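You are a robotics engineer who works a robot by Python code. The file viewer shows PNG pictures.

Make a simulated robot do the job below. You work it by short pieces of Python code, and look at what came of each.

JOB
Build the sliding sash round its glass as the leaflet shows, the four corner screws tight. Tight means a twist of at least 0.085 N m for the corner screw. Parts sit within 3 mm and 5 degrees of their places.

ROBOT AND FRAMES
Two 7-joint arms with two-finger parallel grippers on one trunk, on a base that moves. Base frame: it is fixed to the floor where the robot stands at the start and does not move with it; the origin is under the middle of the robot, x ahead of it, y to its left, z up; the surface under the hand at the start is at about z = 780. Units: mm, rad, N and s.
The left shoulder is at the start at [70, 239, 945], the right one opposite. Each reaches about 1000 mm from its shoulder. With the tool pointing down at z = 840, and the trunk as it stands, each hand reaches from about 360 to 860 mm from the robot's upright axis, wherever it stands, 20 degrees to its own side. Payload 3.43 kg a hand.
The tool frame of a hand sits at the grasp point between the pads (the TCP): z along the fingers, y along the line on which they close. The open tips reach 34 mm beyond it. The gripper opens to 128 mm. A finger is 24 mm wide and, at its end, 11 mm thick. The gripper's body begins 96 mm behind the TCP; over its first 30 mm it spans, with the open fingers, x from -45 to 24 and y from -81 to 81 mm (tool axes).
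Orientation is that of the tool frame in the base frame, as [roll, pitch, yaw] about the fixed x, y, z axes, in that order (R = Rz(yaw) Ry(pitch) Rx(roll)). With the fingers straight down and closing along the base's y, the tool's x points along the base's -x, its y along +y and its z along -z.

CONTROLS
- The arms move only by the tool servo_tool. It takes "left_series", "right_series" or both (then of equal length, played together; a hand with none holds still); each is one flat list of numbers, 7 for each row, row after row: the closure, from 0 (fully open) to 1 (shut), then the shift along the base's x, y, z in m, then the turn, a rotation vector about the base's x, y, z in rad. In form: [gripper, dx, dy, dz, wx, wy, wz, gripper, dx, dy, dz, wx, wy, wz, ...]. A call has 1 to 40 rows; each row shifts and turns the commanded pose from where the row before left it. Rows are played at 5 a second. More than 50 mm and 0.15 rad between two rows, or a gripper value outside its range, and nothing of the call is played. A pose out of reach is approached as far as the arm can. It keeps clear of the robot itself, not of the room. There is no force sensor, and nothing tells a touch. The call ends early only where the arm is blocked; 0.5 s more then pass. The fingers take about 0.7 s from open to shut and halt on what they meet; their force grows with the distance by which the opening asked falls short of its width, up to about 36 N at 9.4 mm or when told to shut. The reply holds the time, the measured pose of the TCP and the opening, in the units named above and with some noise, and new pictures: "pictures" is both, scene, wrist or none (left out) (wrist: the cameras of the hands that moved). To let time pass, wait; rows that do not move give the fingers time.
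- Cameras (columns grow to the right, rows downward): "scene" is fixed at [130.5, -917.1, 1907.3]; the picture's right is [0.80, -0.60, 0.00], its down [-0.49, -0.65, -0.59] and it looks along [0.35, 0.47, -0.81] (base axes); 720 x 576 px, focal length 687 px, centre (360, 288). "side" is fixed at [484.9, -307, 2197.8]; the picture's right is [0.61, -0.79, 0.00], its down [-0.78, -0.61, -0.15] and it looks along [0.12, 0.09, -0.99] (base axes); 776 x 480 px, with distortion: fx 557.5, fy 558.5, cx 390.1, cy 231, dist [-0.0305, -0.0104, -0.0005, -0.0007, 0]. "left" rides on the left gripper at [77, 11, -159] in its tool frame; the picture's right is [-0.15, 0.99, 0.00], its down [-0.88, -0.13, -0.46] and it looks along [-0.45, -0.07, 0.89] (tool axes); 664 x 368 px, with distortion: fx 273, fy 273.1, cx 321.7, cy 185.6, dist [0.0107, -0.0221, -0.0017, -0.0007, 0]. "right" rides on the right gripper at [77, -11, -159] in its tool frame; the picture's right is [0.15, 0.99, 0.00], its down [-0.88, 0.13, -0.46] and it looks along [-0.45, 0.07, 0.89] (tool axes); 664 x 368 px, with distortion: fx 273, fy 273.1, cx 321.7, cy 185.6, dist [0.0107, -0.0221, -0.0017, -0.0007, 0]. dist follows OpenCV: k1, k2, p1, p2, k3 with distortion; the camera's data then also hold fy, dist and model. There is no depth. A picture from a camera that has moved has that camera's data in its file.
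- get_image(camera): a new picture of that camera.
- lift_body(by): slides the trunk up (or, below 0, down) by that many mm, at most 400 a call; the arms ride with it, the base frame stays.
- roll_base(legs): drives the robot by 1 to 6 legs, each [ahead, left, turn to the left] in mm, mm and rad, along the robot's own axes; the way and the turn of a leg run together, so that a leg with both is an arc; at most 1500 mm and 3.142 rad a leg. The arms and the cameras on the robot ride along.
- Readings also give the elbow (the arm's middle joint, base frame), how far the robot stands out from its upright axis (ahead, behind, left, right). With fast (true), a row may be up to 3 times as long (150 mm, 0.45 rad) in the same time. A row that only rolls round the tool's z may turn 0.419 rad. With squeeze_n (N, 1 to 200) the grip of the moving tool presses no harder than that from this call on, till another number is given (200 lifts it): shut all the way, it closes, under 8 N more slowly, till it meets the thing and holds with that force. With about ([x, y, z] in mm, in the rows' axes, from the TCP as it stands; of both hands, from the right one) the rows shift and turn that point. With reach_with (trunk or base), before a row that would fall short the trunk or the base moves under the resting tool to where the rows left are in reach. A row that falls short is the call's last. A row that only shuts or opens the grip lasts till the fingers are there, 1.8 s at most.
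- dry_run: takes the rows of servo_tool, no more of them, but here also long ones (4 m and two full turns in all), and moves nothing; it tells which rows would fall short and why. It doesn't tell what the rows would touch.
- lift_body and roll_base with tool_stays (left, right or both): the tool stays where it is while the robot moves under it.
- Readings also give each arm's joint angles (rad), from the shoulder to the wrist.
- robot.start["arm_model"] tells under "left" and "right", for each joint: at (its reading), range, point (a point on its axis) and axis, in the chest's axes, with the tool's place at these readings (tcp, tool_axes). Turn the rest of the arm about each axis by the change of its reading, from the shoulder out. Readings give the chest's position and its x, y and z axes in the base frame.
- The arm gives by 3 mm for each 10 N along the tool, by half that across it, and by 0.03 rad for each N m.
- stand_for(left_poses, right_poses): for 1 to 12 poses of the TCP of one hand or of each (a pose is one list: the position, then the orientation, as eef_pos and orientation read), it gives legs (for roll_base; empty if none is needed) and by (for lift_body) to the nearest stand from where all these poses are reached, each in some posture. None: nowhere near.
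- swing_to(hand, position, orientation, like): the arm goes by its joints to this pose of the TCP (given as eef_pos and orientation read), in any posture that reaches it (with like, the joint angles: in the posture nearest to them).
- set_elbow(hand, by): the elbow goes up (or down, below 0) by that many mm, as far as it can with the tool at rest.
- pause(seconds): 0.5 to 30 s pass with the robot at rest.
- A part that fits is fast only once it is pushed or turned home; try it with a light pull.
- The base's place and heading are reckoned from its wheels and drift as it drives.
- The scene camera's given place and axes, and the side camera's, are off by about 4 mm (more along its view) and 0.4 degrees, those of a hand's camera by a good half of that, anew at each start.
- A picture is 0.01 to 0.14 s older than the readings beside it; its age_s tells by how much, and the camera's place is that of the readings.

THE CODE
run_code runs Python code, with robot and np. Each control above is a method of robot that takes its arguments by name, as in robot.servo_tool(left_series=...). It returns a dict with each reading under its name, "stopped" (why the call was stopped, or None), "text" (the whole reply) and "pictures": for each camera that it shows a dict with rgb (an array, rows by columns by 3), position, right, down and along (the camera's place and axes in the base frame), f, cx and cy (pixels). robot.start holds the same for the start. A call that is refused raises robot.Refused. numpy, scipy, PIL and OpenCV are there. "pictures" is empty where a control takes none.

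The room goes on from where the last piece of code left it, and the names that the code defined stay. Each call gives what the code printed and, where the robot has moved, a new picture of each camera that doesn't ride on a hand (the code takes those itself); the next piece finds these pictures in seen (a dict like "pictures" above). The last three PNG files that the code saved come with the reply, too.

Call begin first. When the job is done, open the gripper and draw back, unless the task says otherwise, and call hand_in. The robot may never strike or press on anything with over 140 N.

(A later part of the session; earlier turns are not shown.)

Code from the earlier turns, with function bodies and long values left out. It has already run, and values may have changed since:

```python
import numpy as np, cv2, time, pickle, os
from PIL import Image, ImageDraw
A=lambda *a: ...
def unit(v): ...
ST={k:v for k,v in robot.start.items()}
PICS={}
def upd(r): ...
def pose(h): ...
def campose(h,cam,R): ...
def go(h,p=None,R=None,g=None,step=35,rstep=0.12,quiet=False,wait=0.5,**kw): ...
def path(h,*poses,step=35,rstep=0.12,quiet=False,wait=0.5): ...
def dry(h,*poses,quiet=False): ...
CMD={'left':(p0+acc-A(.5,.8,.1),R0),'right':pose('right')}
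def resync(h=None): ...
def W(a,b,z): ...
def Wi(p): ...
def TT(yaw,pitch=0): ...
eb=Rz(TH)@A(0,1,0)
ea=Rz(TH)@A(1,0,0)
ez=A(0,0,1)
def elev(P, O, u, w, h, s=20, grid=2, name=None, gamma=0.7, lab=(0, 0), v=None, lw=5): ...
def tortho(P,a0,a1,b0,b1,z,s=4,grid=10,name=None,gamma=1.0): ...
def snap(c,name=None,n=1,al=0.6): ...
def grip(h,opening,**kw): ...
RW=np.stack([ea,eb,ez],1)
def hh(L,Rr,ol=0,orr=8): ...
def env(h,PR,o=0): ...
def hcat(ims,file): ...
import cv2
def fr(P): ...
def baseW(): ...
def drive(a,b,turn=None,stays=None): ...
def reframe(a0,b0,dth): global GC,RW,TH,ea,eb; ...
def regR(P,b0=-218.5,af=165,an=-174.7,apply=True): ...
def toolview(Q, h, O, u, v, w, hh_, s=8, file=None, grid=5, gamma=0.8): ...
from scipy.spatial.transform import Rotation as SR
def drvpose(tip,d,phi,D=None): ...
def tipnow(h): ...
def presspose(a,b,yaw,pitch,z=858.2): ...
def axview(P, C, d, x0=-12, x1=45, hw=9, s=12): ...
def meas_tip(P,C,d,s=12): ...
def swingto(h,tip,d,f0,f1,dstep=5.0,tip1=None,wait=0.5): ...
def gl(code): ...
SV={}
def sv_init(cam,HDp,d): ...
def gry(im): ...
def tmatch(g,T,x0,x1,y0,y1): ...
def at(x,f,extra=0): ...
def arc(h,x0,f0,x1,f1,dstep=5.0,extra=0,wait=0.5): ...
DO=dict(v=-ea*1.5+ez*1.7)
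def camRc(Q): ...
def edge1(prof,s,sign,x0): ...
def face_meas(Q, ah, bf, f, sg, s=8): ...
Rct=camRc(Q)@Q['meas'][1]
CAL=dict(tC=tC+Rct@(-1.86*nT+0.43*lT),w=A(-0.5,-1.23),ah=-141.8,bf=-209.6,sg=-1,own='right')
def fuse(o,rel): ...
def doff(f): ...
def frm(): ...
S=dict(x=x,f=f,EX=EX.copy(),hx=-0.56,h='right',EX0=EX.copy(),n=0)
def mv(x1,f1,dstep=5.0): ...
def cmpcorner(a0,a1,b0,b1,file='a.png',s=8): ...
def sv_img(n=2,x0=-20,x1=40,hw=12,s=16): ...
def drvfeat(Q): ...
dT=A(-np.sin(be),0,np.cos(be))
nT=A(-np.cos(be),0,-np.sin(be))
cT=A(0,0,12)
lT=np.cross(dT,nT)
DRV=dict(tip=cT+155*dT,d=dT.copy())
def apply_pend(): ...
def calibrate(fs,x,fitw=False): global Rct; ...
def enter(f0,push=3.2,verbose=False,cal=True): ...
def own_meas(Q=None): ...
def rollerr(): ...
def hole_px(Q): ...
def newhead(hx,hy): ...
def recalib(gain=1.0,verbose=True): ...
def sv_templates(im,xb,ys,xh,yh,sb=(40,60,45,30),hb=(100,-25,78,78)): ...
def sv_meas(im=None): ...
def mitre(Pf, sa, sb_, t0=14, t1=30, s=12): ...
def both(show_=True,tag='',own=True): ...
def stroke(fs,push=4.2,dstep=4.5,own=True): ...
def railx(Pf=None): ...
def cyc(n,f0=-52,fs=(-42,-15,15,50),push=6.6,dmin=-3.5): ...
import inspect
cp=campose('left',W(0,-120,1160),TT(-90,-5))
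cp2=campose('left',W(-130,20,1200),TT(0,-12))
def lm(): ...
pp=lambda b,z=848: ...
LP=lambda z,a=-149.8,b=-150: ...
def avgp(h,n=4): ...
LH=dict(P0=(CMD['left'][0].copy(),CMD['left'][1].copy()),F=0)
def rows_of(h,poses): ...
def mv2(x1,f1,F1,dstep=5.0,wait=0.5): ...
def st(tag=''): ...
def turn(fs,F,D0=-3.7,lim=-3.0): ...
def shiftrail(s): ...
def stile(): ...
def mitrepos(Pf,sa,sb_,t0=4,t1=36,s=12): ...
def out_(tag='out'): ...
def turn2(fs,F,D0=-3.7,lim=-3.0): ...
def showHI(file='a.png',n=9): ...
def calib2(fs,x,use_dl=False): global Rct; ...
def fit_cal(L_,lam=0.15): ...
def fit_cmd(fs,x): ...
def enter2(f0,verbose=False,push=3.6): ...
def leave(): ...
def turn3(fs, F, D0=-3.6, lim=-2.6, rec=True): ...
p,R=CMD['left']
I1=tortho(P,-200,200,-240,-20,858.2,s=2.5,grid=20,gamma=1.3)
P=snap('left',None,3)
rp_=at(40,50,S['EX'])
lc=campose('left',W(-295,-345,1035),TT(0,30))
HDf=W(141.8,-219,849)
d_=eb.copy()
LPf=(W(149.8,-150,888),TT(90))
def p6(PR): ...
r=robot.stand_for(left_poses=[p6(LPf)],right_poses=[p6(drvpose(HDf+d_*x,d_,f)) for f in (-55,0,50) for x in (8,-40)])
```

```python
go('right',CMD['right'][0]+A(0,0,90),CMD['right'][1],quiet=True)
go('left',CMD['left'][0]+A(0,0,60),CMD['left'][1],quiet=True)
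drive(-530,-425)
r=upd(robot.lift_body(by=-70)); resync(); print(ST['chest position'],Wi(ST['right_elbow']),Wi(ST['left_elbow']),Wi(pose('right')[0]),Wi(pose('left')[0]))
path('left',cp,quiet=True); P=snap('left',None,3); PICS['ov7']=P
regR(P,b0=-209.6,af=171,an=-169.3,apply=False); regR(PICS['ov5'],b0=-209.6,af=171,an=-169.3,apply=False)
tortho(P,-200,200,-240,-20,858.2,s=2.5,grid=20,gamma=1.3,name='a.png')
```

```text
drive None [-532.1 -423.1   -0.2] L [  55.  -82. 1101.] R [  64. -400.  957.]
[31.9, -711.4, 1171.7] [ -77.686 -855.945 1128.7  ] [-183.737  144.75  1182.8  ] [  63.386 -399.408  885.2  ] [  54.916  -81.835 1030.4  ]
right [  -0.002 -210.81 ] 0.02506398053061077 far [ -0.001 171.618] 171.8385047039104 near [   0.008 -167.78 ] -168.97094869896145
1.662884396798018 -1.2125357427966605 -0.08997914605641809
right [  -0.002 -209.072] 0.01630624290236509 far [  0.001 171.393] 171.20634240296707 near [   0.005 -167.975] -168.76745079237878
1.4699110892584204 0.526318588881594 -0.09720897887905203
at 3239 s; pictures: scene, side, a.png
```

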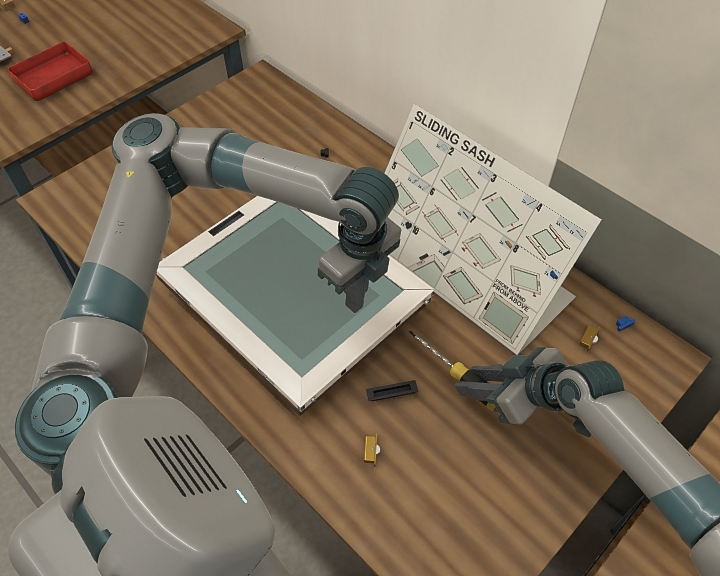

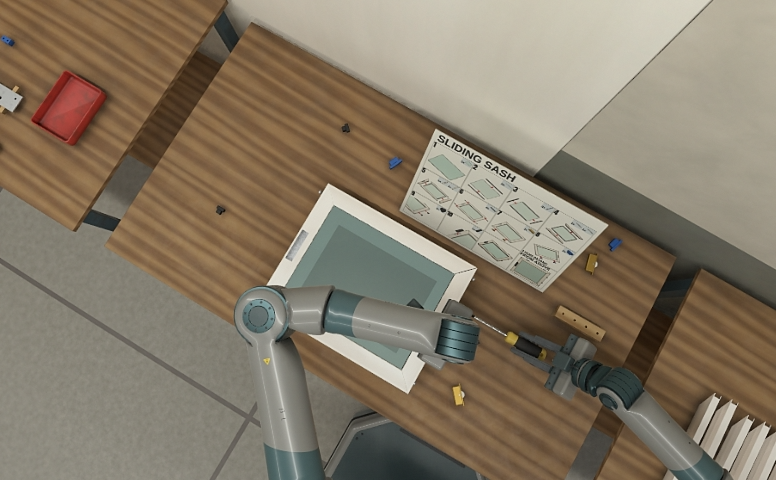

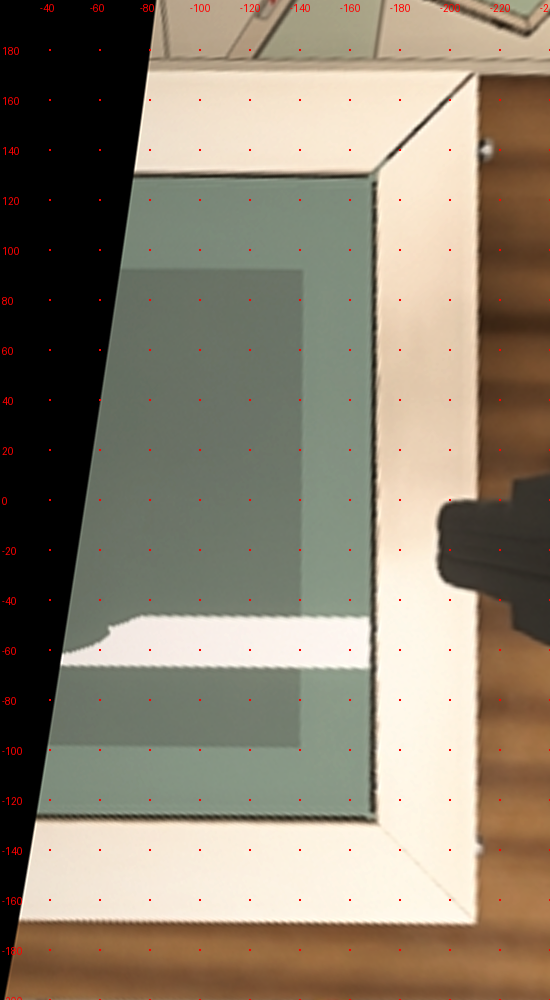

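```python
reframe(0.2,-1.7,0)
LP=lambda z,a=150.5,b=-150: (W(a,b,z),TT(90))
mid=(W(60,-140,990),TT(0))
print([hh(q,CMD['right'],52,32) for q in (mid,LP(940),LP(888))],env('left',LP(888),52))
if dry('left',mid,LP(940),LP(888)):
    path('left',mid,LP(940),quiet=True); grip('left',52)
    path('left',LP(900),quiet=True,step=20); print(avgp('left'))
    P=snap('left',None,3); PICS['pn1']=P
    tortho(P,100,200,-260,-120,858.2,s=8,grid=10,gamma=1.5,name='a.png')
print(dry('right',drvpose(W(141.8,-260,849),eb,0),drvpose(W(141.8,-215,849),eb,0),drvpose(W(141.8,-212,849),eb,26),drvpose(W(141.8,-212,849),eb,0),drvpose(W(141.8,-212,849),eb,-36),drvpose(W(141.8,-212,849),eb,-74)))
for f in (-74,26): print(env('right',drvpose(W(141.8,-207,849),eb,f),32))
```

```text
GC [ 499.311 -227.197    0.   ] TH 7.326669933715371
[np.float64(208.7), np.float64(196.2), np.float64(177.3)] {'table': 74, 'sash': 0, 'block': 272, 'leaf': 52}
9 rows: every row is in reach
left opening 52.1
[ 151.02 -150.54  899.9 ]
10 rows: every row is in reach
True
{'table': 9, 'sash': 121, 'block': 74, 'leaf': 66}
{'table': 43, 'sash': 121, 'block': 54, 'leaf': 20}
at 3251 s; pictures: scene, side, a.png
```

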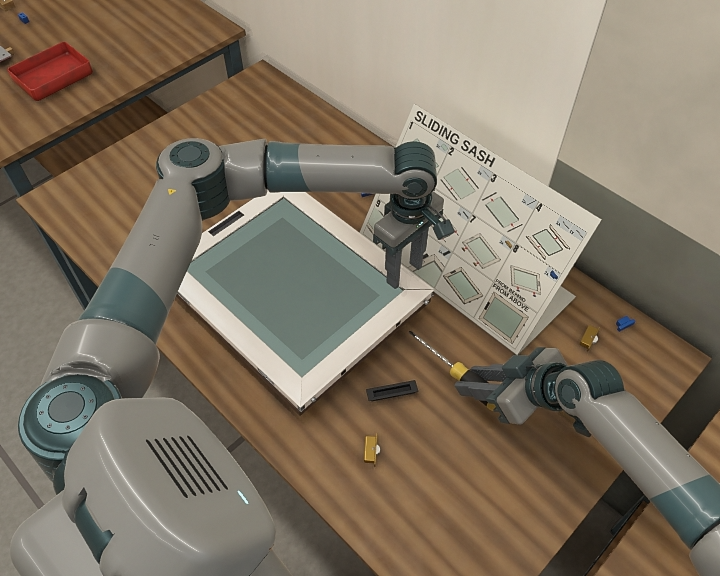

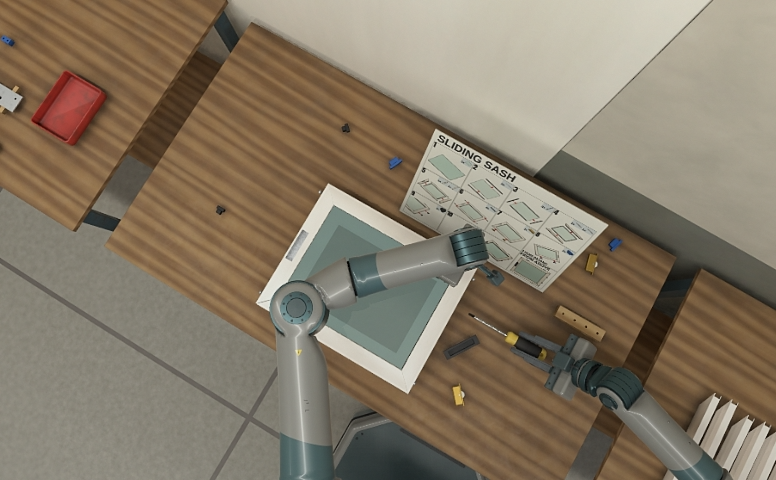

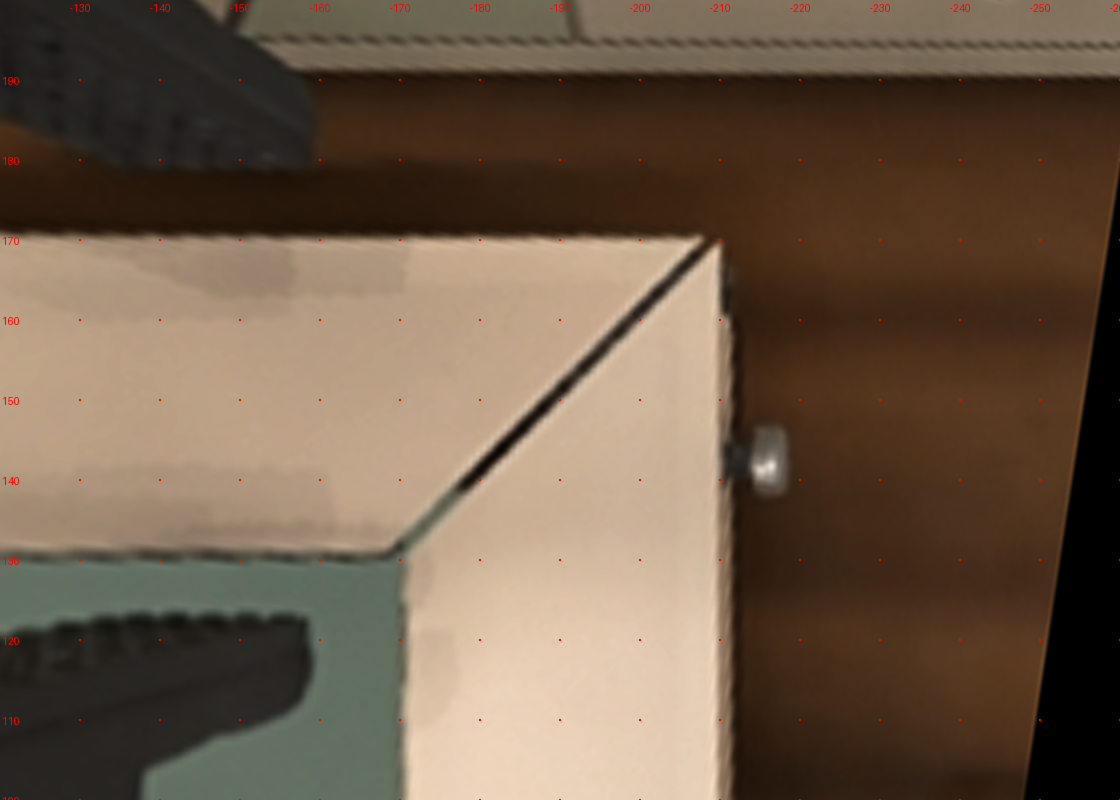

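```python
def pinch(h,a,b,yaw,zt=888.4):
    LPp=lambda z,aa=a:(W(aa,b,z),TT(yaw))
    path(h,LPp(891),quiet=True,step=5); p=avgp(h,3); z=891-(p[2]-zt); aa=a-(p[0]-a)*0.7
    for i in range(3):
        path(h,LPp(z,aa),quiet=True); p=avgp(h,3); print(z,aa,p)
        if abs(p[2]-zt)<0.55 and abs(p[0]-a)<0.8: break
        z-=(p[2]-zt)*0.8; aa-=(p[0]-a)*0.7
    for o in (42,37,28): grip(h,o)
    LH.update(P0=(CMD[h][0].copy(),CMD[h][1].copy()),F=0); print(avgp(h,3))
pinch('left',150,-150,90)
sv_init('left',W(141.8,-219,849),eb.copy()); SV['corner']=(1,-1); SV['rail']=None
CAL.update(ah=141.8,sg=1,w=A(0,-0.63)); DO['v']=np.zeros(3); S['EX']=np.zeros(3); S['EX0']=np.zeros(3); S['n']=0
path('right',at(45,0,A(0,0,30)),at(40,0),quiet=True); path('right',at(10,0),quiet=True,step=10); S['x']=10; S['f']=0
im=sv_img(3); Image.fromarray(im).save('a.png'); print(RW.T@SV['v'])
Q=snap('right',None,2); print(own_meas(Q),face_meas(Q,141.8,-209.6,0,1)); Image.fromarray(Q['rgb'][60:260,180:460]).resize((1120,800),Image.BICUBIC).save('b.png')
tortho(SV['Pf'],100,200,-260,-120,858.2,s=8,grid=10,gamma=1.5,name='c.png')
```

```text
888.0 149.377 [ 151.34 -150.43  889.7 ]
886.9599999999999 148.43900000000002 [ 148.94 -150.83  887.97]
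887.3039999999999 149.181 [ 149.33 -151.18  887.77]
left opening 42.3
left opening 39.8
left opening 39.6
[ 150.15 -150.28  887.9 ]
[ 1.    -0.     0.019]
[-0.851  0.862] (array([143.263, 841.198, 858.461]), 29.590240478515625, array([[841.198,  31.967, 858.466,  18.431],
       [841.183,  31.541, 858.457,  20.317]]))
at 3271 s; pictures: scene, side, a.png, b.png, c.png
```

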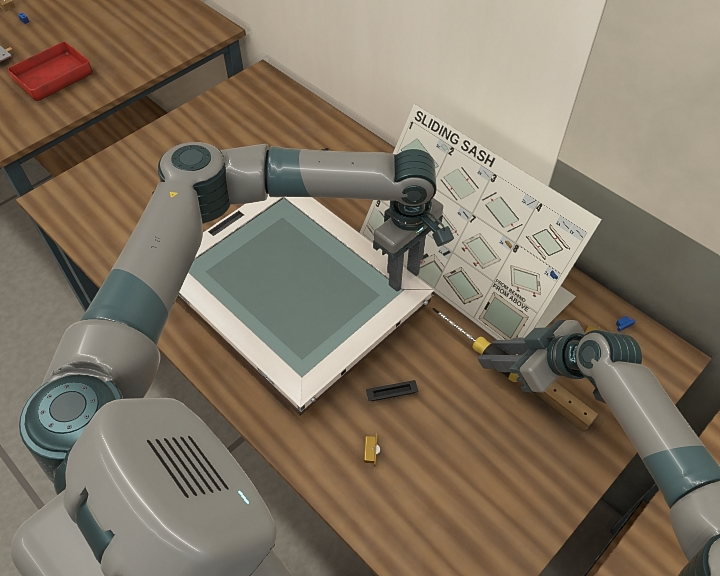

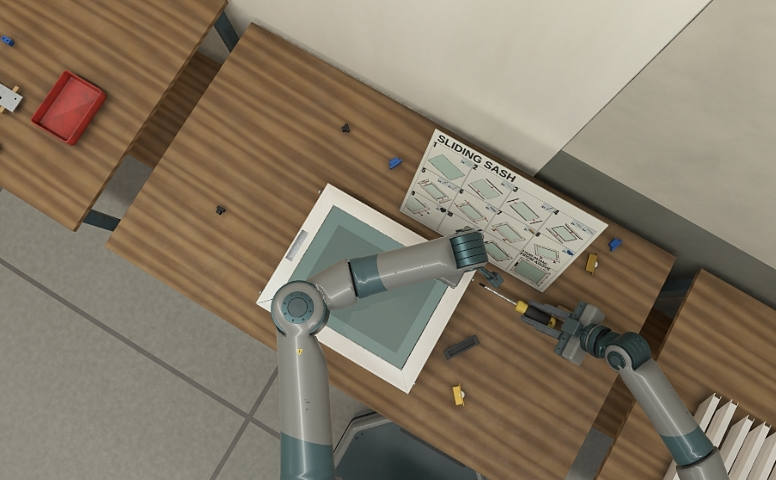

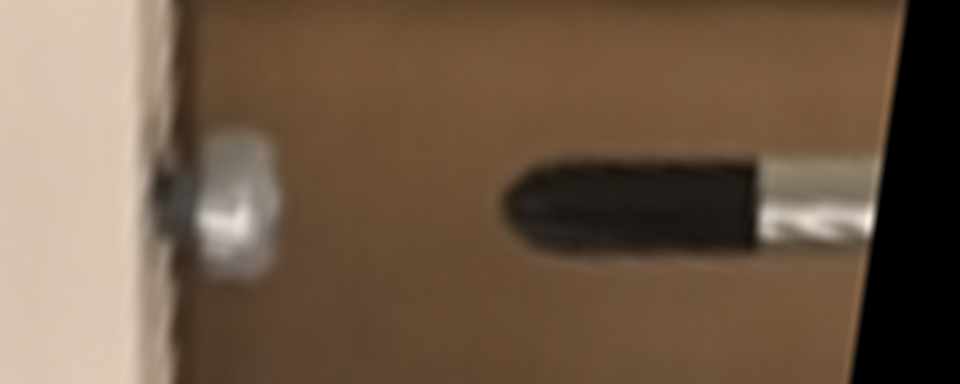

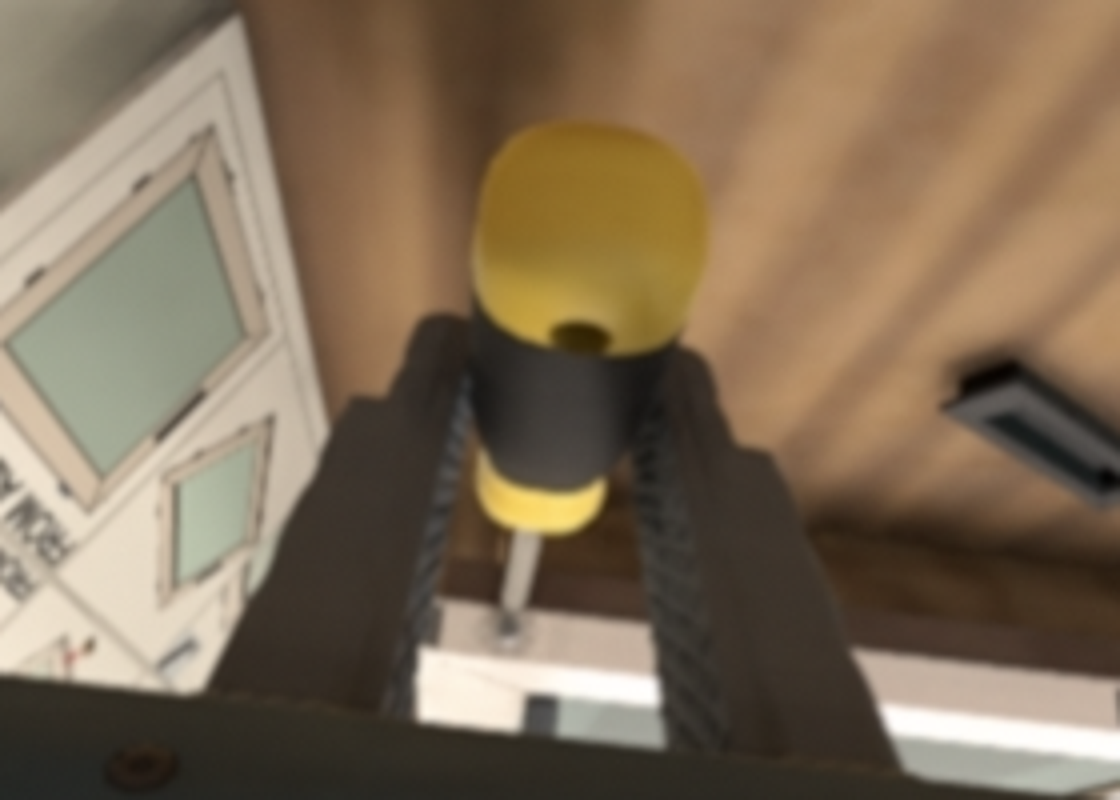

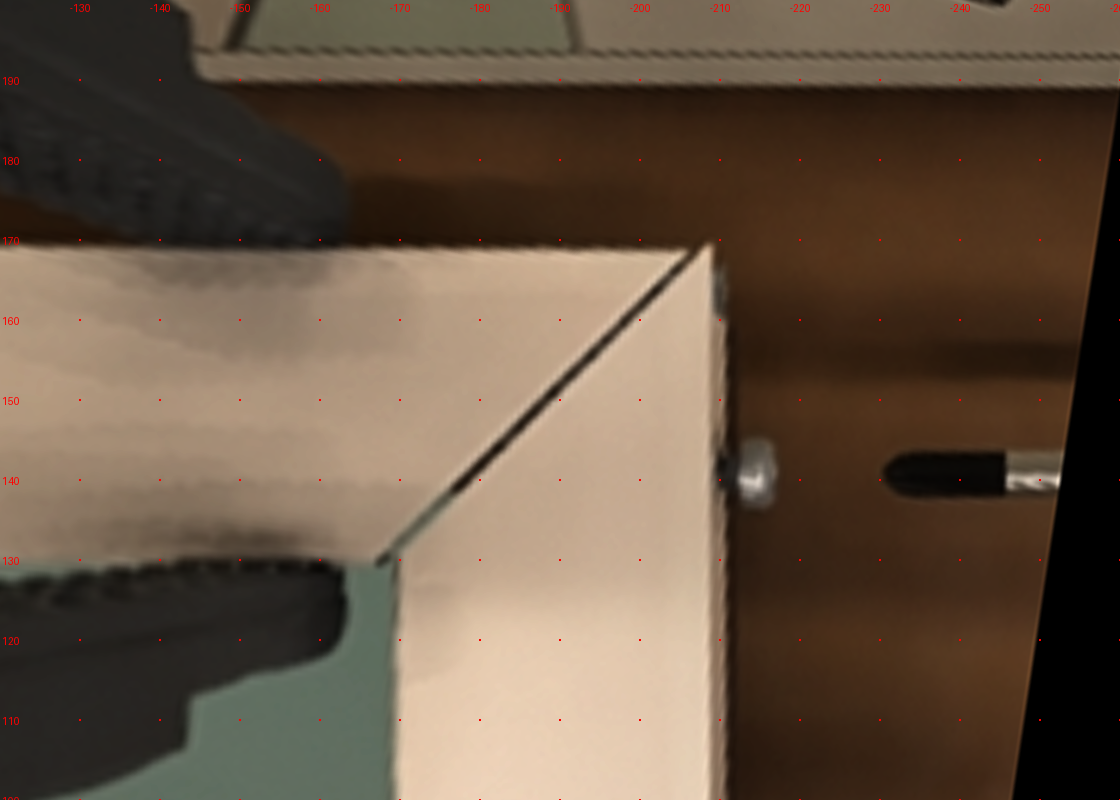

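```python
mv(2,0); im=sv_img(3); g=gry(im); 
col=g[185:225].mean(0); xb=int(550+np.argmax(np.diff(cv2.GaussianBlur(col[None,550:720],(0,0),3)[0]))); 
pr=g[120:290,xb-100:xb-20].mean(1); d=np.clip(np.percentile(pr,70)-pr-10,0,None); ys=int(round(120+np.arange(170)@d/d.sum())); print(xb,ys)
sv_templates(im,xb,ys,282,205,hb=(78,-10,85,85)); print(sv_meas(im)); S['hx']=sv_meas(im)[1][0]
def calib3(fs,x):
    L_=[]
    for f1 in fs:
        mv(x,f1,dstep=6.8); Q=snap(CAL['own'],CAL['own'][0],n=2); t,hd_=sv_meas(sv_img(1)); L_.append((f1,Q,t-hd_,t[0]-x)); m=face_meas(Q,CAL['ah'],CAL['bf'],0,CAL['sg'])
        print(f1,own_meas(Q).round(1),(t-hd_).round(1),m[0].round(1),round(m[1]),m[2][:,[1,3]].round().ravel())
    return L_
L_=calib3((26,-20,-66),S['hx']+4.5); c,UL=fit_cal(L_,0.1)
hcat([elev(Q,W(141.8,-209.6,849),ea,32,18,s=7,grid=10,lab=(141.8,849)) for _,Q,_,_ in L_],'a.png')
```

```text
613 205
(array([ 2.21, -0.81,  1.  ]), array([-2.38, -0.81,  1.  ]))
26 [-1.3  1.1] [ 5.  -1.2 -0. ] [144.  840.5 857.7] 36 [21. 22. 33. 22.]
-20 [-2.6  1.4] [ 5.6 -0.8  0. ] [143.6 840.8 858.1] 28 [33. 20. 33. 21.]
-66 [-1.9  0.8] [ 5.3  0.9 -0. ] [142.2 840.7 858. ] 39 [37. 17. 18. 19.]
cam dn,dl,wa [-2.185  0.311  0.713] [ 0.   -0.01  0.    0.03  0.04]
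at 3280 s; pictures: scene, side, a.png
```

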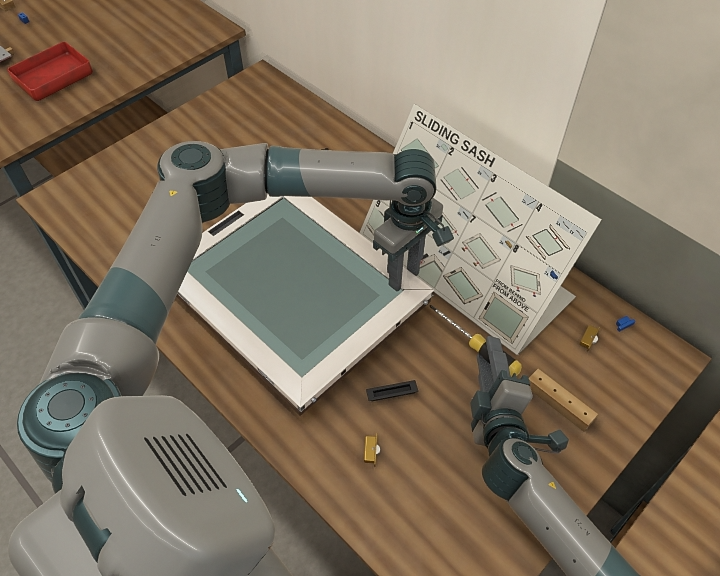

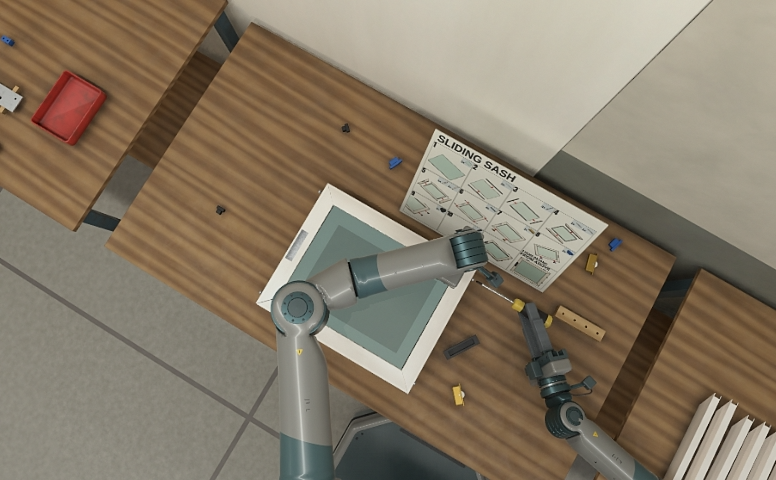

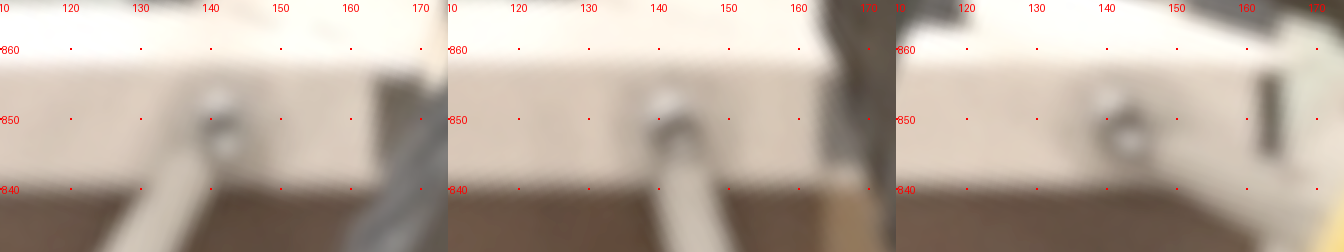

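```python
CAL['tC']=CAL['tC']+Rct@(c[0]*nT+c[1]*lT); CAL['w']=CAL['w']+A(c[2],0); DRV['tip']=DRV['tip']+c[0]*nT+c[1]*lT
fit_cmd((-66,-20,26),S['hx']+3.5)
KF=dict(P=np.diag([0.3,0.3,0.3])**2,t=ST['t'],tot=np.zeros(3))
def kf_shift(c):
    CAL['tC']=CAL['tC']+Rct@(c[0]*nT+c[1]*lT); CAL['w']=CAL['w']+A(c[2],0); DRV['tip']=DRV['tip']+c[0]*nT+c[1]*lT; KF['tot']=KF['tot']+c
def kf_meas(tag='',show_=False):
    t,hd_=sv_meas(sv_img(1)); vv=t[1]-hd_[1]-CAL['vb']; o=own_meas(); v=(RW.T@SV['v'])[[0,2]]; R=CMD[S['h']][1]
    up=(RW.T@R@nT)[[0,2]]; l=(RW.T@R@lT)[[0,2]]; H=A(up@v,l@v,v[0]); r=vv-o@v; dp=t[0]-hd_[0]
    if dp>0.3 and abs(r)<3.5:
        K=KF['P']@H/(H@KF['P']@H+0.35**2); c=K*r; KF['P']=KF['P']-np.outer(K,H@KF['P']); kf_shift(c); o=o+up*c[0]+l*c[1]+A(c[2],0)
    if show_: print(tag,'own',o.round(1),'v %.1f r %.1f dp %.1f'%(vv,r,dp),'tot',KF['tot'].round(1))
    return fuse(o,vv),dp,hd_[0],0
def enter3(f0,verbose=False,push=3.6):
    hx=S['hx']; S['EX']=S['EX0'].copy(); mv(hx+2.0-S.get('ox',0),f0,dstep=6.8)
    for att in range(3):
        for i in range(5):
            e,dp,hx,_=kf_meas('aim',verbose) if i==0 else both(verbose,'aim')
            if np.hypot(*e)<0.9-0.15*att and dp>0.2: break
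            S['EX']=S['EX']-0.8*(ea*e[0]+ez*e[1]); mv(S['x']+(0.5 if i%2 else -0.5)+(1.5 if dp<0.8 else 0),f0)
        else: print('aim failed',e); return False
        ox=dp+hx-S['x']; S['ox']=0.5*S.get('ox',0)+0.5*ox
        mv(hx-push-ox,f0); e,dp,hx,gap=both(verbose,'in',own=False); S['hx']=hx; S['ent']=(att,i,round(float(dp),1))
        if dp<-1.5: S['EX0']=0.6*S['EX0']+0.4*S['EX']; return True
        both(True,'   rim?'); mv(hx+2.0-S['ox'],f0)
    return False
def run(n,f0,f1,F=6,D0=-3.6,stop=None,mids=(),verbose=False,lim=-2.5):
    for k in range(n):
        if not enter3(f0,verbose): return False
        h0=S['hx']; ok=True; dps=[]
        mv(S['hx']+D0-S['ox']-F/2.6,f0+np.sign(f1-f0)*8,dstep=4.5,wait=0.5) if F>7 else None
        for f in list(mids)+[f1]:
            mv(S['hx']+D0-S['ox']-F/2.6,f,dstep=5.5); e,dp,hx,mg=both(False,own=False); dps.append(round(float(dp),1)); push=dp+hx-S['x']-S['ox']
            if dp>lim: ok=False; break
        S['hx']=hx; mv(hx+2.2-S['ox'],S['f']); S['n']+=1
        KF['P']=KF['P']+np.diag([0.6,0.4,0.15])**2; e,dp2,hx,_=kf_meas('out',verbose); S['hx']=0.5*(S['hx']+hx)
        ax=0.5*S['ox']; DRV['tip']=DRV['tip']-DRV['d']*ax; CAL['tC']=CAL['tC']-Rct@DRV['d']*ax; CAL['ax']+=ax; S['ox']-=ax
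        print(S['n'],'ent',S['ent'],'depth',dps,'push %.1f head %.2f -> %.2f'%(push,h0,S['hx']),'mitre',mitrepos(SV['Pf'],*SV['corner'])[1],'e',e.round(1),'kf',KF['tot'].round(1),'ax %.1f'%CAL['ax'],hole_px(S['Q'])[:2],'t %.0f'%ST['t'])
        if not ok: print('tip rose at',S['f']); return False
        if stop is not None and S['hx']<stop: break
    return True
S['ox']=0; run(2,-68,28,verbose=True,mids=(-45,-10))
Image.fromarray(SV['last']).save('a.png')
```

```text
cal -66 own [-1.2  0.3] v -1.2 depth 4.40 push 0.9 head -2.38 mitre 0.99  q 0.99 1.00 [146.08 322.65]
cal -20 own [-0.1  1.9] v -0.5 depth 3.72 push 0.2 head -2.38 mitre 0.94  q 0.99 1.00 [145.7  324.78]
cal 26 own [-1.5  1.1] v -1.7 depth 3.15 push -0.4 head -2.38 mitre 1.04  q 0.99 1.00 [145.8  325.73]
cmd a,z,n,l [-0.841  1.186  0.038 -0.318] [0.535 0.589] ax 0.25666666666666665
aim own [-1.4  0.2] v -1.1 r 0.8 dp 2.4 tot [-0.2  0.1  0.3]
aim own [-0.4 -0.3] v -0.1 depth 1.90 push 0.4 head -2.38 mitre 0.92  q 0.97 1.00 [145.5  322.98]
in own  v 0.4 depth -0.97 push 3.0 head -2.38 mitre 1.66  q 0.97 0.99 
   rim? own [ 0.5 -1.2] v 0.4 depth -0.97 push 3.0 head -2.38 mitre 1.64  q 0.97 0.99 [145.53 322.78]
aim own [-0.1 -0.3] v 0.2 r 0.5 dp 1.5 tot [-0.3  0.1  0.3]
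in own  v 0.3 depth -1.03 push 2.3 head -2.38 mitre 1.41  q 1.00 0.99 
   rim? own [ 0.6 -1.2] v 0.3 depth -1.03 push 2.3 head -2.38 mitre 1.41  q 1.00 0.99 [145.43 322.96]
aim own [-0.7 -1.3] v -0.5 r 0.3 dp 1.5 tot [-0.4  0.2  0.4]
aim own [-0.4 -0.8] v -0.2 depth 1.72 push 0.2 head -2.38 mitre 0.93  q 1.00 1.00 [145.46 322.84]
aim own [-0.5  0.2] v -0.2 depth 1.53 push -0.5 head -2.38 mitre 0.93  q 1.00 1.00 [145.46 322.87]
in own  v -0.1 depth -2.60 push 0.4 head -2.44 mitre 0.93  q 1.00 0.99 
out own [0.6 0.6] v 0.2 r -1.6 dp 2.6 tot [-1.2 -0.5  0.1]
1 ent (2, 2, -2.6) depth [-4.0, -4.0, -4.0] push 1.6 head -2.44 -> -2.72 mitre (0.96, 1.24) e [0.3 0.6] kf [-1.2 -0.5  0.1] ax 5.4 [145.79 326.33] t 3308
aim own [-0.3 -0. ] v 0.1 r 1.4 dp 3.3 tot [-2.  -0.2  0.3]
in own  v -0.8 depth -3.66 push 1.0 head -2.75 mitre 1.26  q 0.99 0.96 
out own [ 0.5 -0.8] v 0.4 r -0.3 dp 1.8 tot [-2.2 -0.4  0.2]
2 ent (0, 0, -3.7) depth [-4.1, -4.0, -4.2] push 1.4 head -2.75 -> -3.06 mitre (0.7, 1.51) e [ 0.5 -0.8] kf [-2.2 -0.4  0.2] ax 5.7 [145.24 326.93] t 3322
at 3323 s; pictures: scene, side, a.png
```

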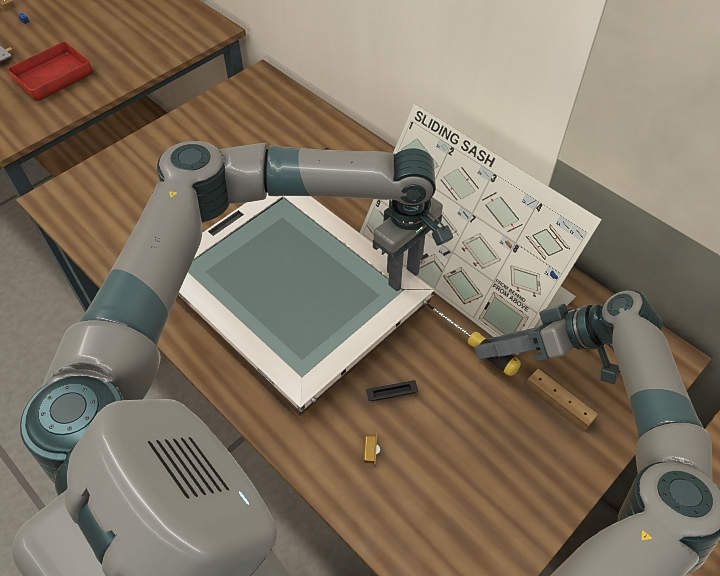

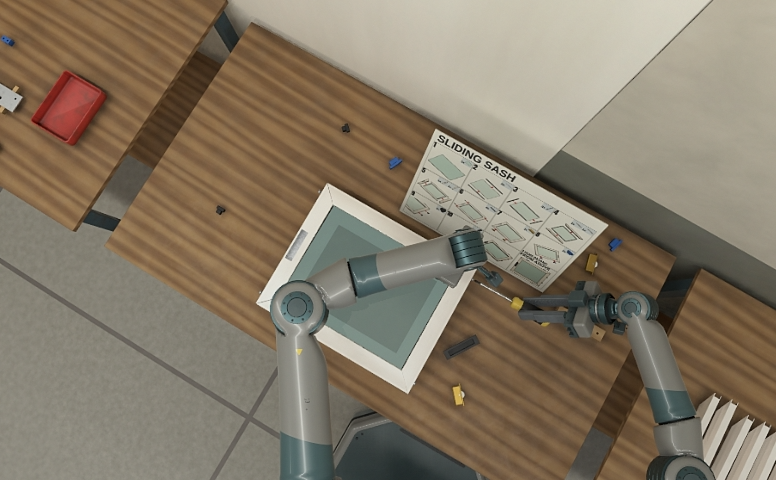

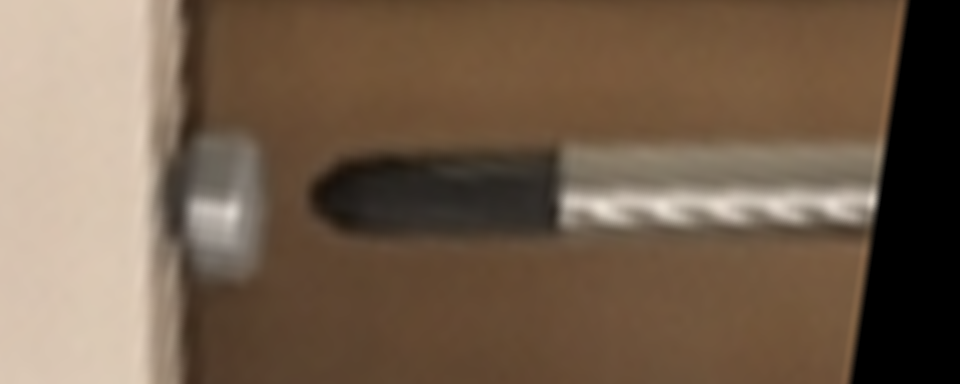

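```python
run(6,-68,28,F=6,D0=-4.0,mids=(-30,),lim=-2.9)
Pn=snap('left',None,3); Pf=dict(SV['P']); Pf['rgb']=Pn['rgb']; tortho(Pf,120,180,-225,-160,858.2,s=12,grid=10,gamma=1.5,name='a.png')
```

```text
3 ent (0, 2, -2.2) depth [-3.1, -3.2] push 3.1 head -3.12 -> -3.16 mitre (0.81, 1.39) e [ 1.3 -1.4] kf [-2.3  0.4  0.4] ax 5.9 [143.54 327.43] t 3340
4 ent (0, 1, -2.9) depth [-4.0, -4.0] push 2.0 head -3.38 -> -3.62 mitre (1.15, 0.91) e [0.5 1.1] kf [-2.5  0.1  0.4] ax 5.9 [143.36 327.51] t 3355
5 ent (0, 0, -2.0) depth [-4.1, -4.2] push 1.8 head -3.69 -> -3.94 mitre (1.12, 0.99) e [ 0.1 -0.1] kf [-3.9 -0.   0.4] ax 5.5 [143.3  327.63] t 3370
6 ent (0, 0, -3.5) depth [-4.2, -4.3] push 1.7 head -4.00 -> -4.28 mitre (1.18, 0.9) e [ 0.6 -0.1] kf [-5.4 -0.   0.4] ax 5.5 [143.22 327.58] t 3383
7 ent (0, 0, -4.0) depth [-4.2, -4.3] push 1.8 head -4.50 -> -4.75 mitre (1.36, 0.64) e [1.3 0.5] kf [-7.3  0.   0.5] ax 5.5 [143.27 327.37] t 3398
8 ent (0, 3, -1.8) depth [-3.2, -3.3] push 2.8 head -4.81 -> -5.03 mitre (1.54, 0.33) e [ 2.8 -0. ] kf [-8.5  1.   0.7] ax 5.2 [142.01 327.83] t 3415
at 3415 s; pictures: scene, side, a.png
```

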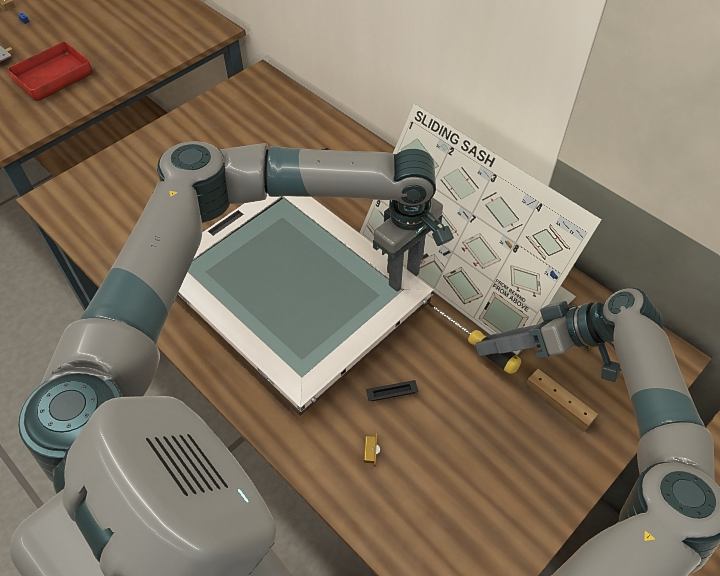

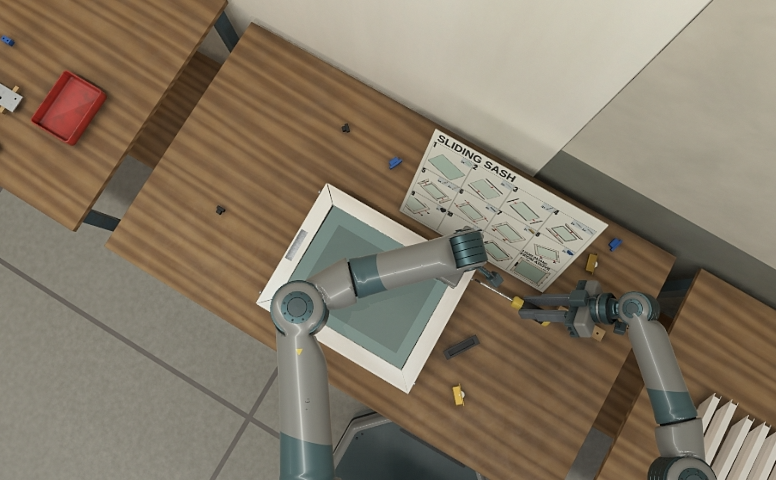

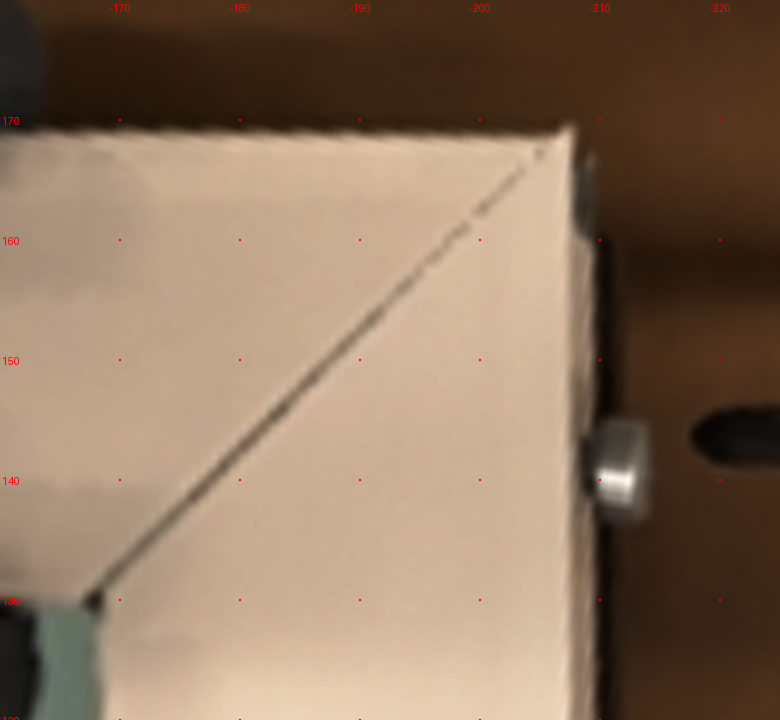

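```python
mv(15,0,dstep=6.8); Q=snap('right',None,2); print(ST['right_opening'],DRV,hole_px(Q)); Image.fromarray(Q['rgb'][60:260,180:460]).resize((1120,800),Image.BICUBIC).save('b.png')
P=snap('left',None,2); Image.fromarray(P['rgb']).resize((1328,736),Image.BICUBIC).save('a.png')
```

```text
30.9 {'tip': array([-100.124,   -1.984,  124.32 ]), 'd': array([-0.757,  0.   ,  0.654])} [141.95 326.39   0.42]
at 3418 s; pictures: scene, side, b.png, a.png
```

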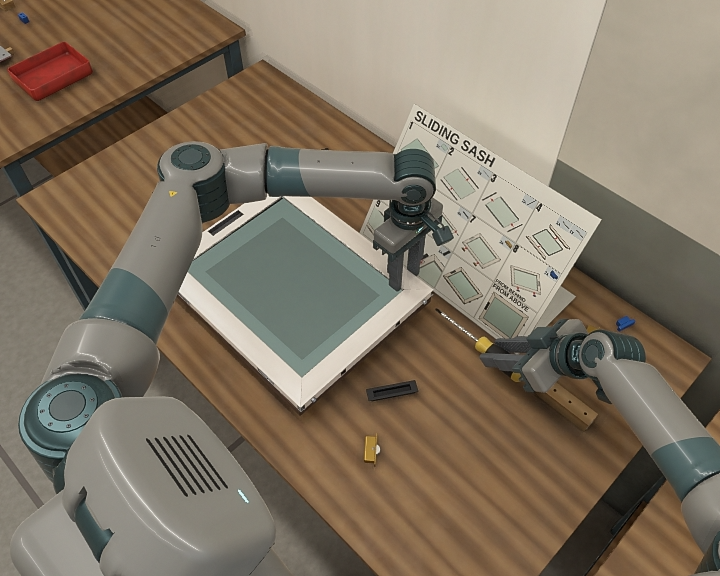

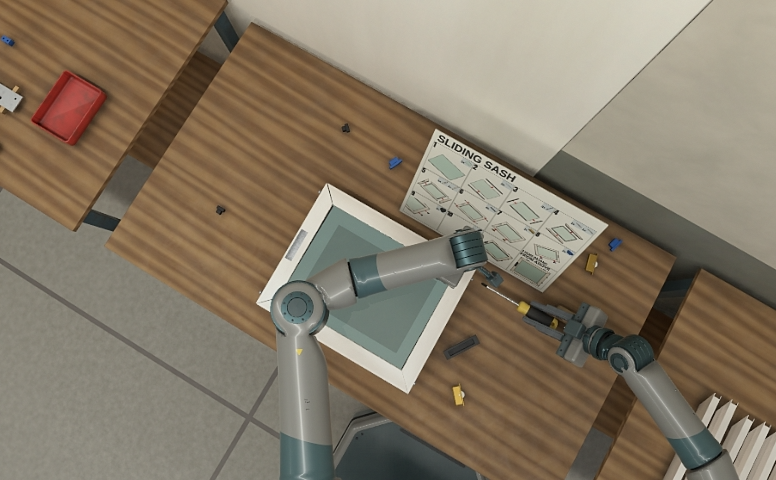

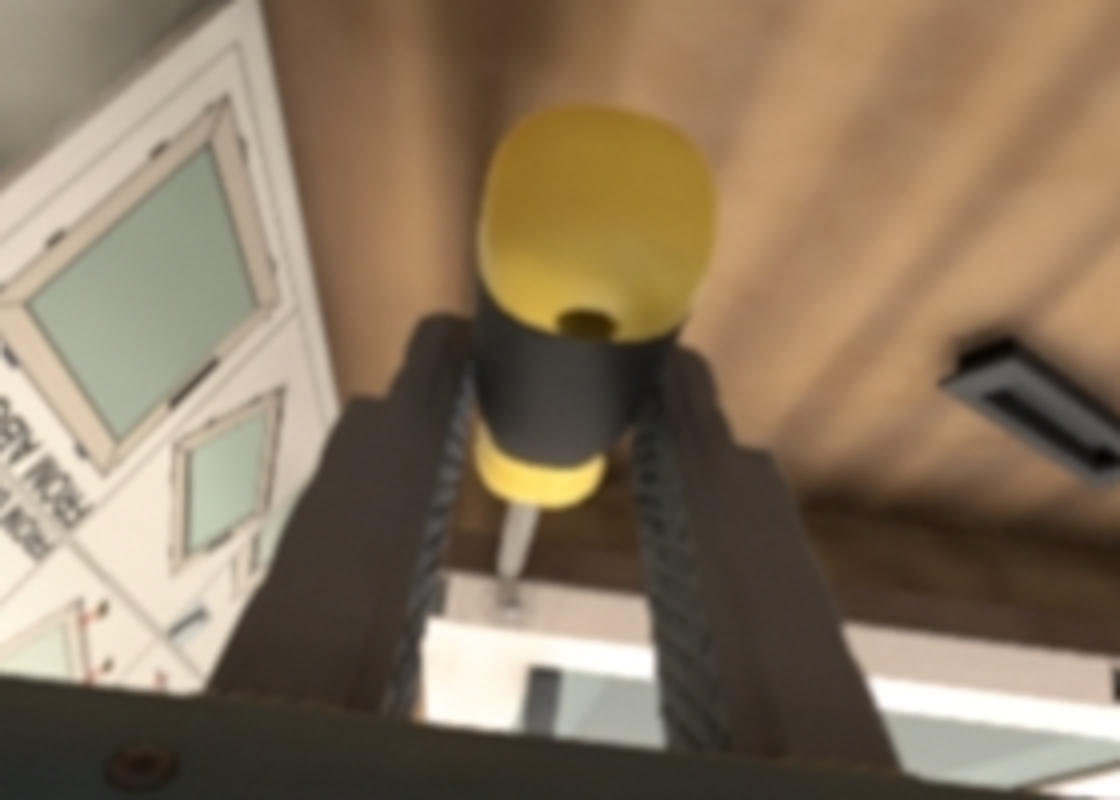

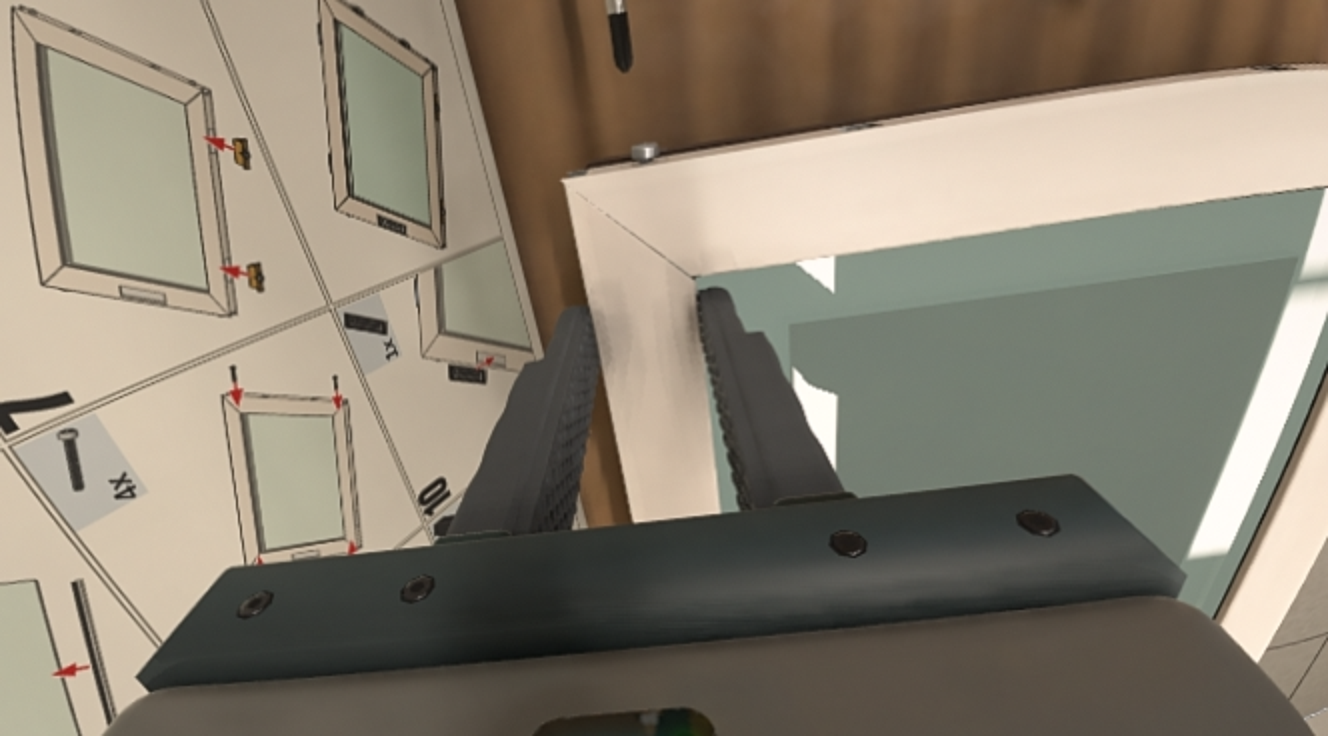

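```python
path('right',at(45,0),quiet=True)
grip('left',52); p,R=CMD['left']; go('left',p+A(0,0,50),R,quiet=True)
DRV['d']=unit(A(-0.732,0,0.681))
TIP=W(70,-300,850); RH=drvpose(TIP,eb,0)
Rl=TT(-90,30); LS=(TIP-eb*70-Rl@A(0,0,12),Rl)
up=lambda PR,z:(PR[0]+A(0,0,z),PR[1])
print(hh(LS,RH,30,45),env('left',LS,30),env('right',RH,45),hh(up(LS,60),RH,30,32))
mids=[(W(90,-150,980),TT(30)),(W(70,-200,980),TT(-40,15)),up(LS,70)]
print([hh(m,RH,30,32) for m in mids])
if dry('right',RH) and dry('left',*mids,LS):
    path('right',RH,quiet=True); path('left',*mids,quiet=True); grip('left',30); path('left',up(LS,40),quiet=True)
    P=snap('left',None,2); tortho(P,20,120,-520,-270,850,s=5,grid=10,name='a.png')
```

```text
left opening 52.2
39.6 {'table': 45, 'sash': 71, 'block': 86, 'leaf': 116} {'table': 60, 'sash': 214, 'block': 63, 'leaf': 999} 53.2
[np.float64(263.3), np.float64(215.3), np.float64(60.0)]
1 rows: every row is in reach
11 rows: every row is in reach
left opening 30.5
at 3434 s; pictures: scene, side, a.png
```

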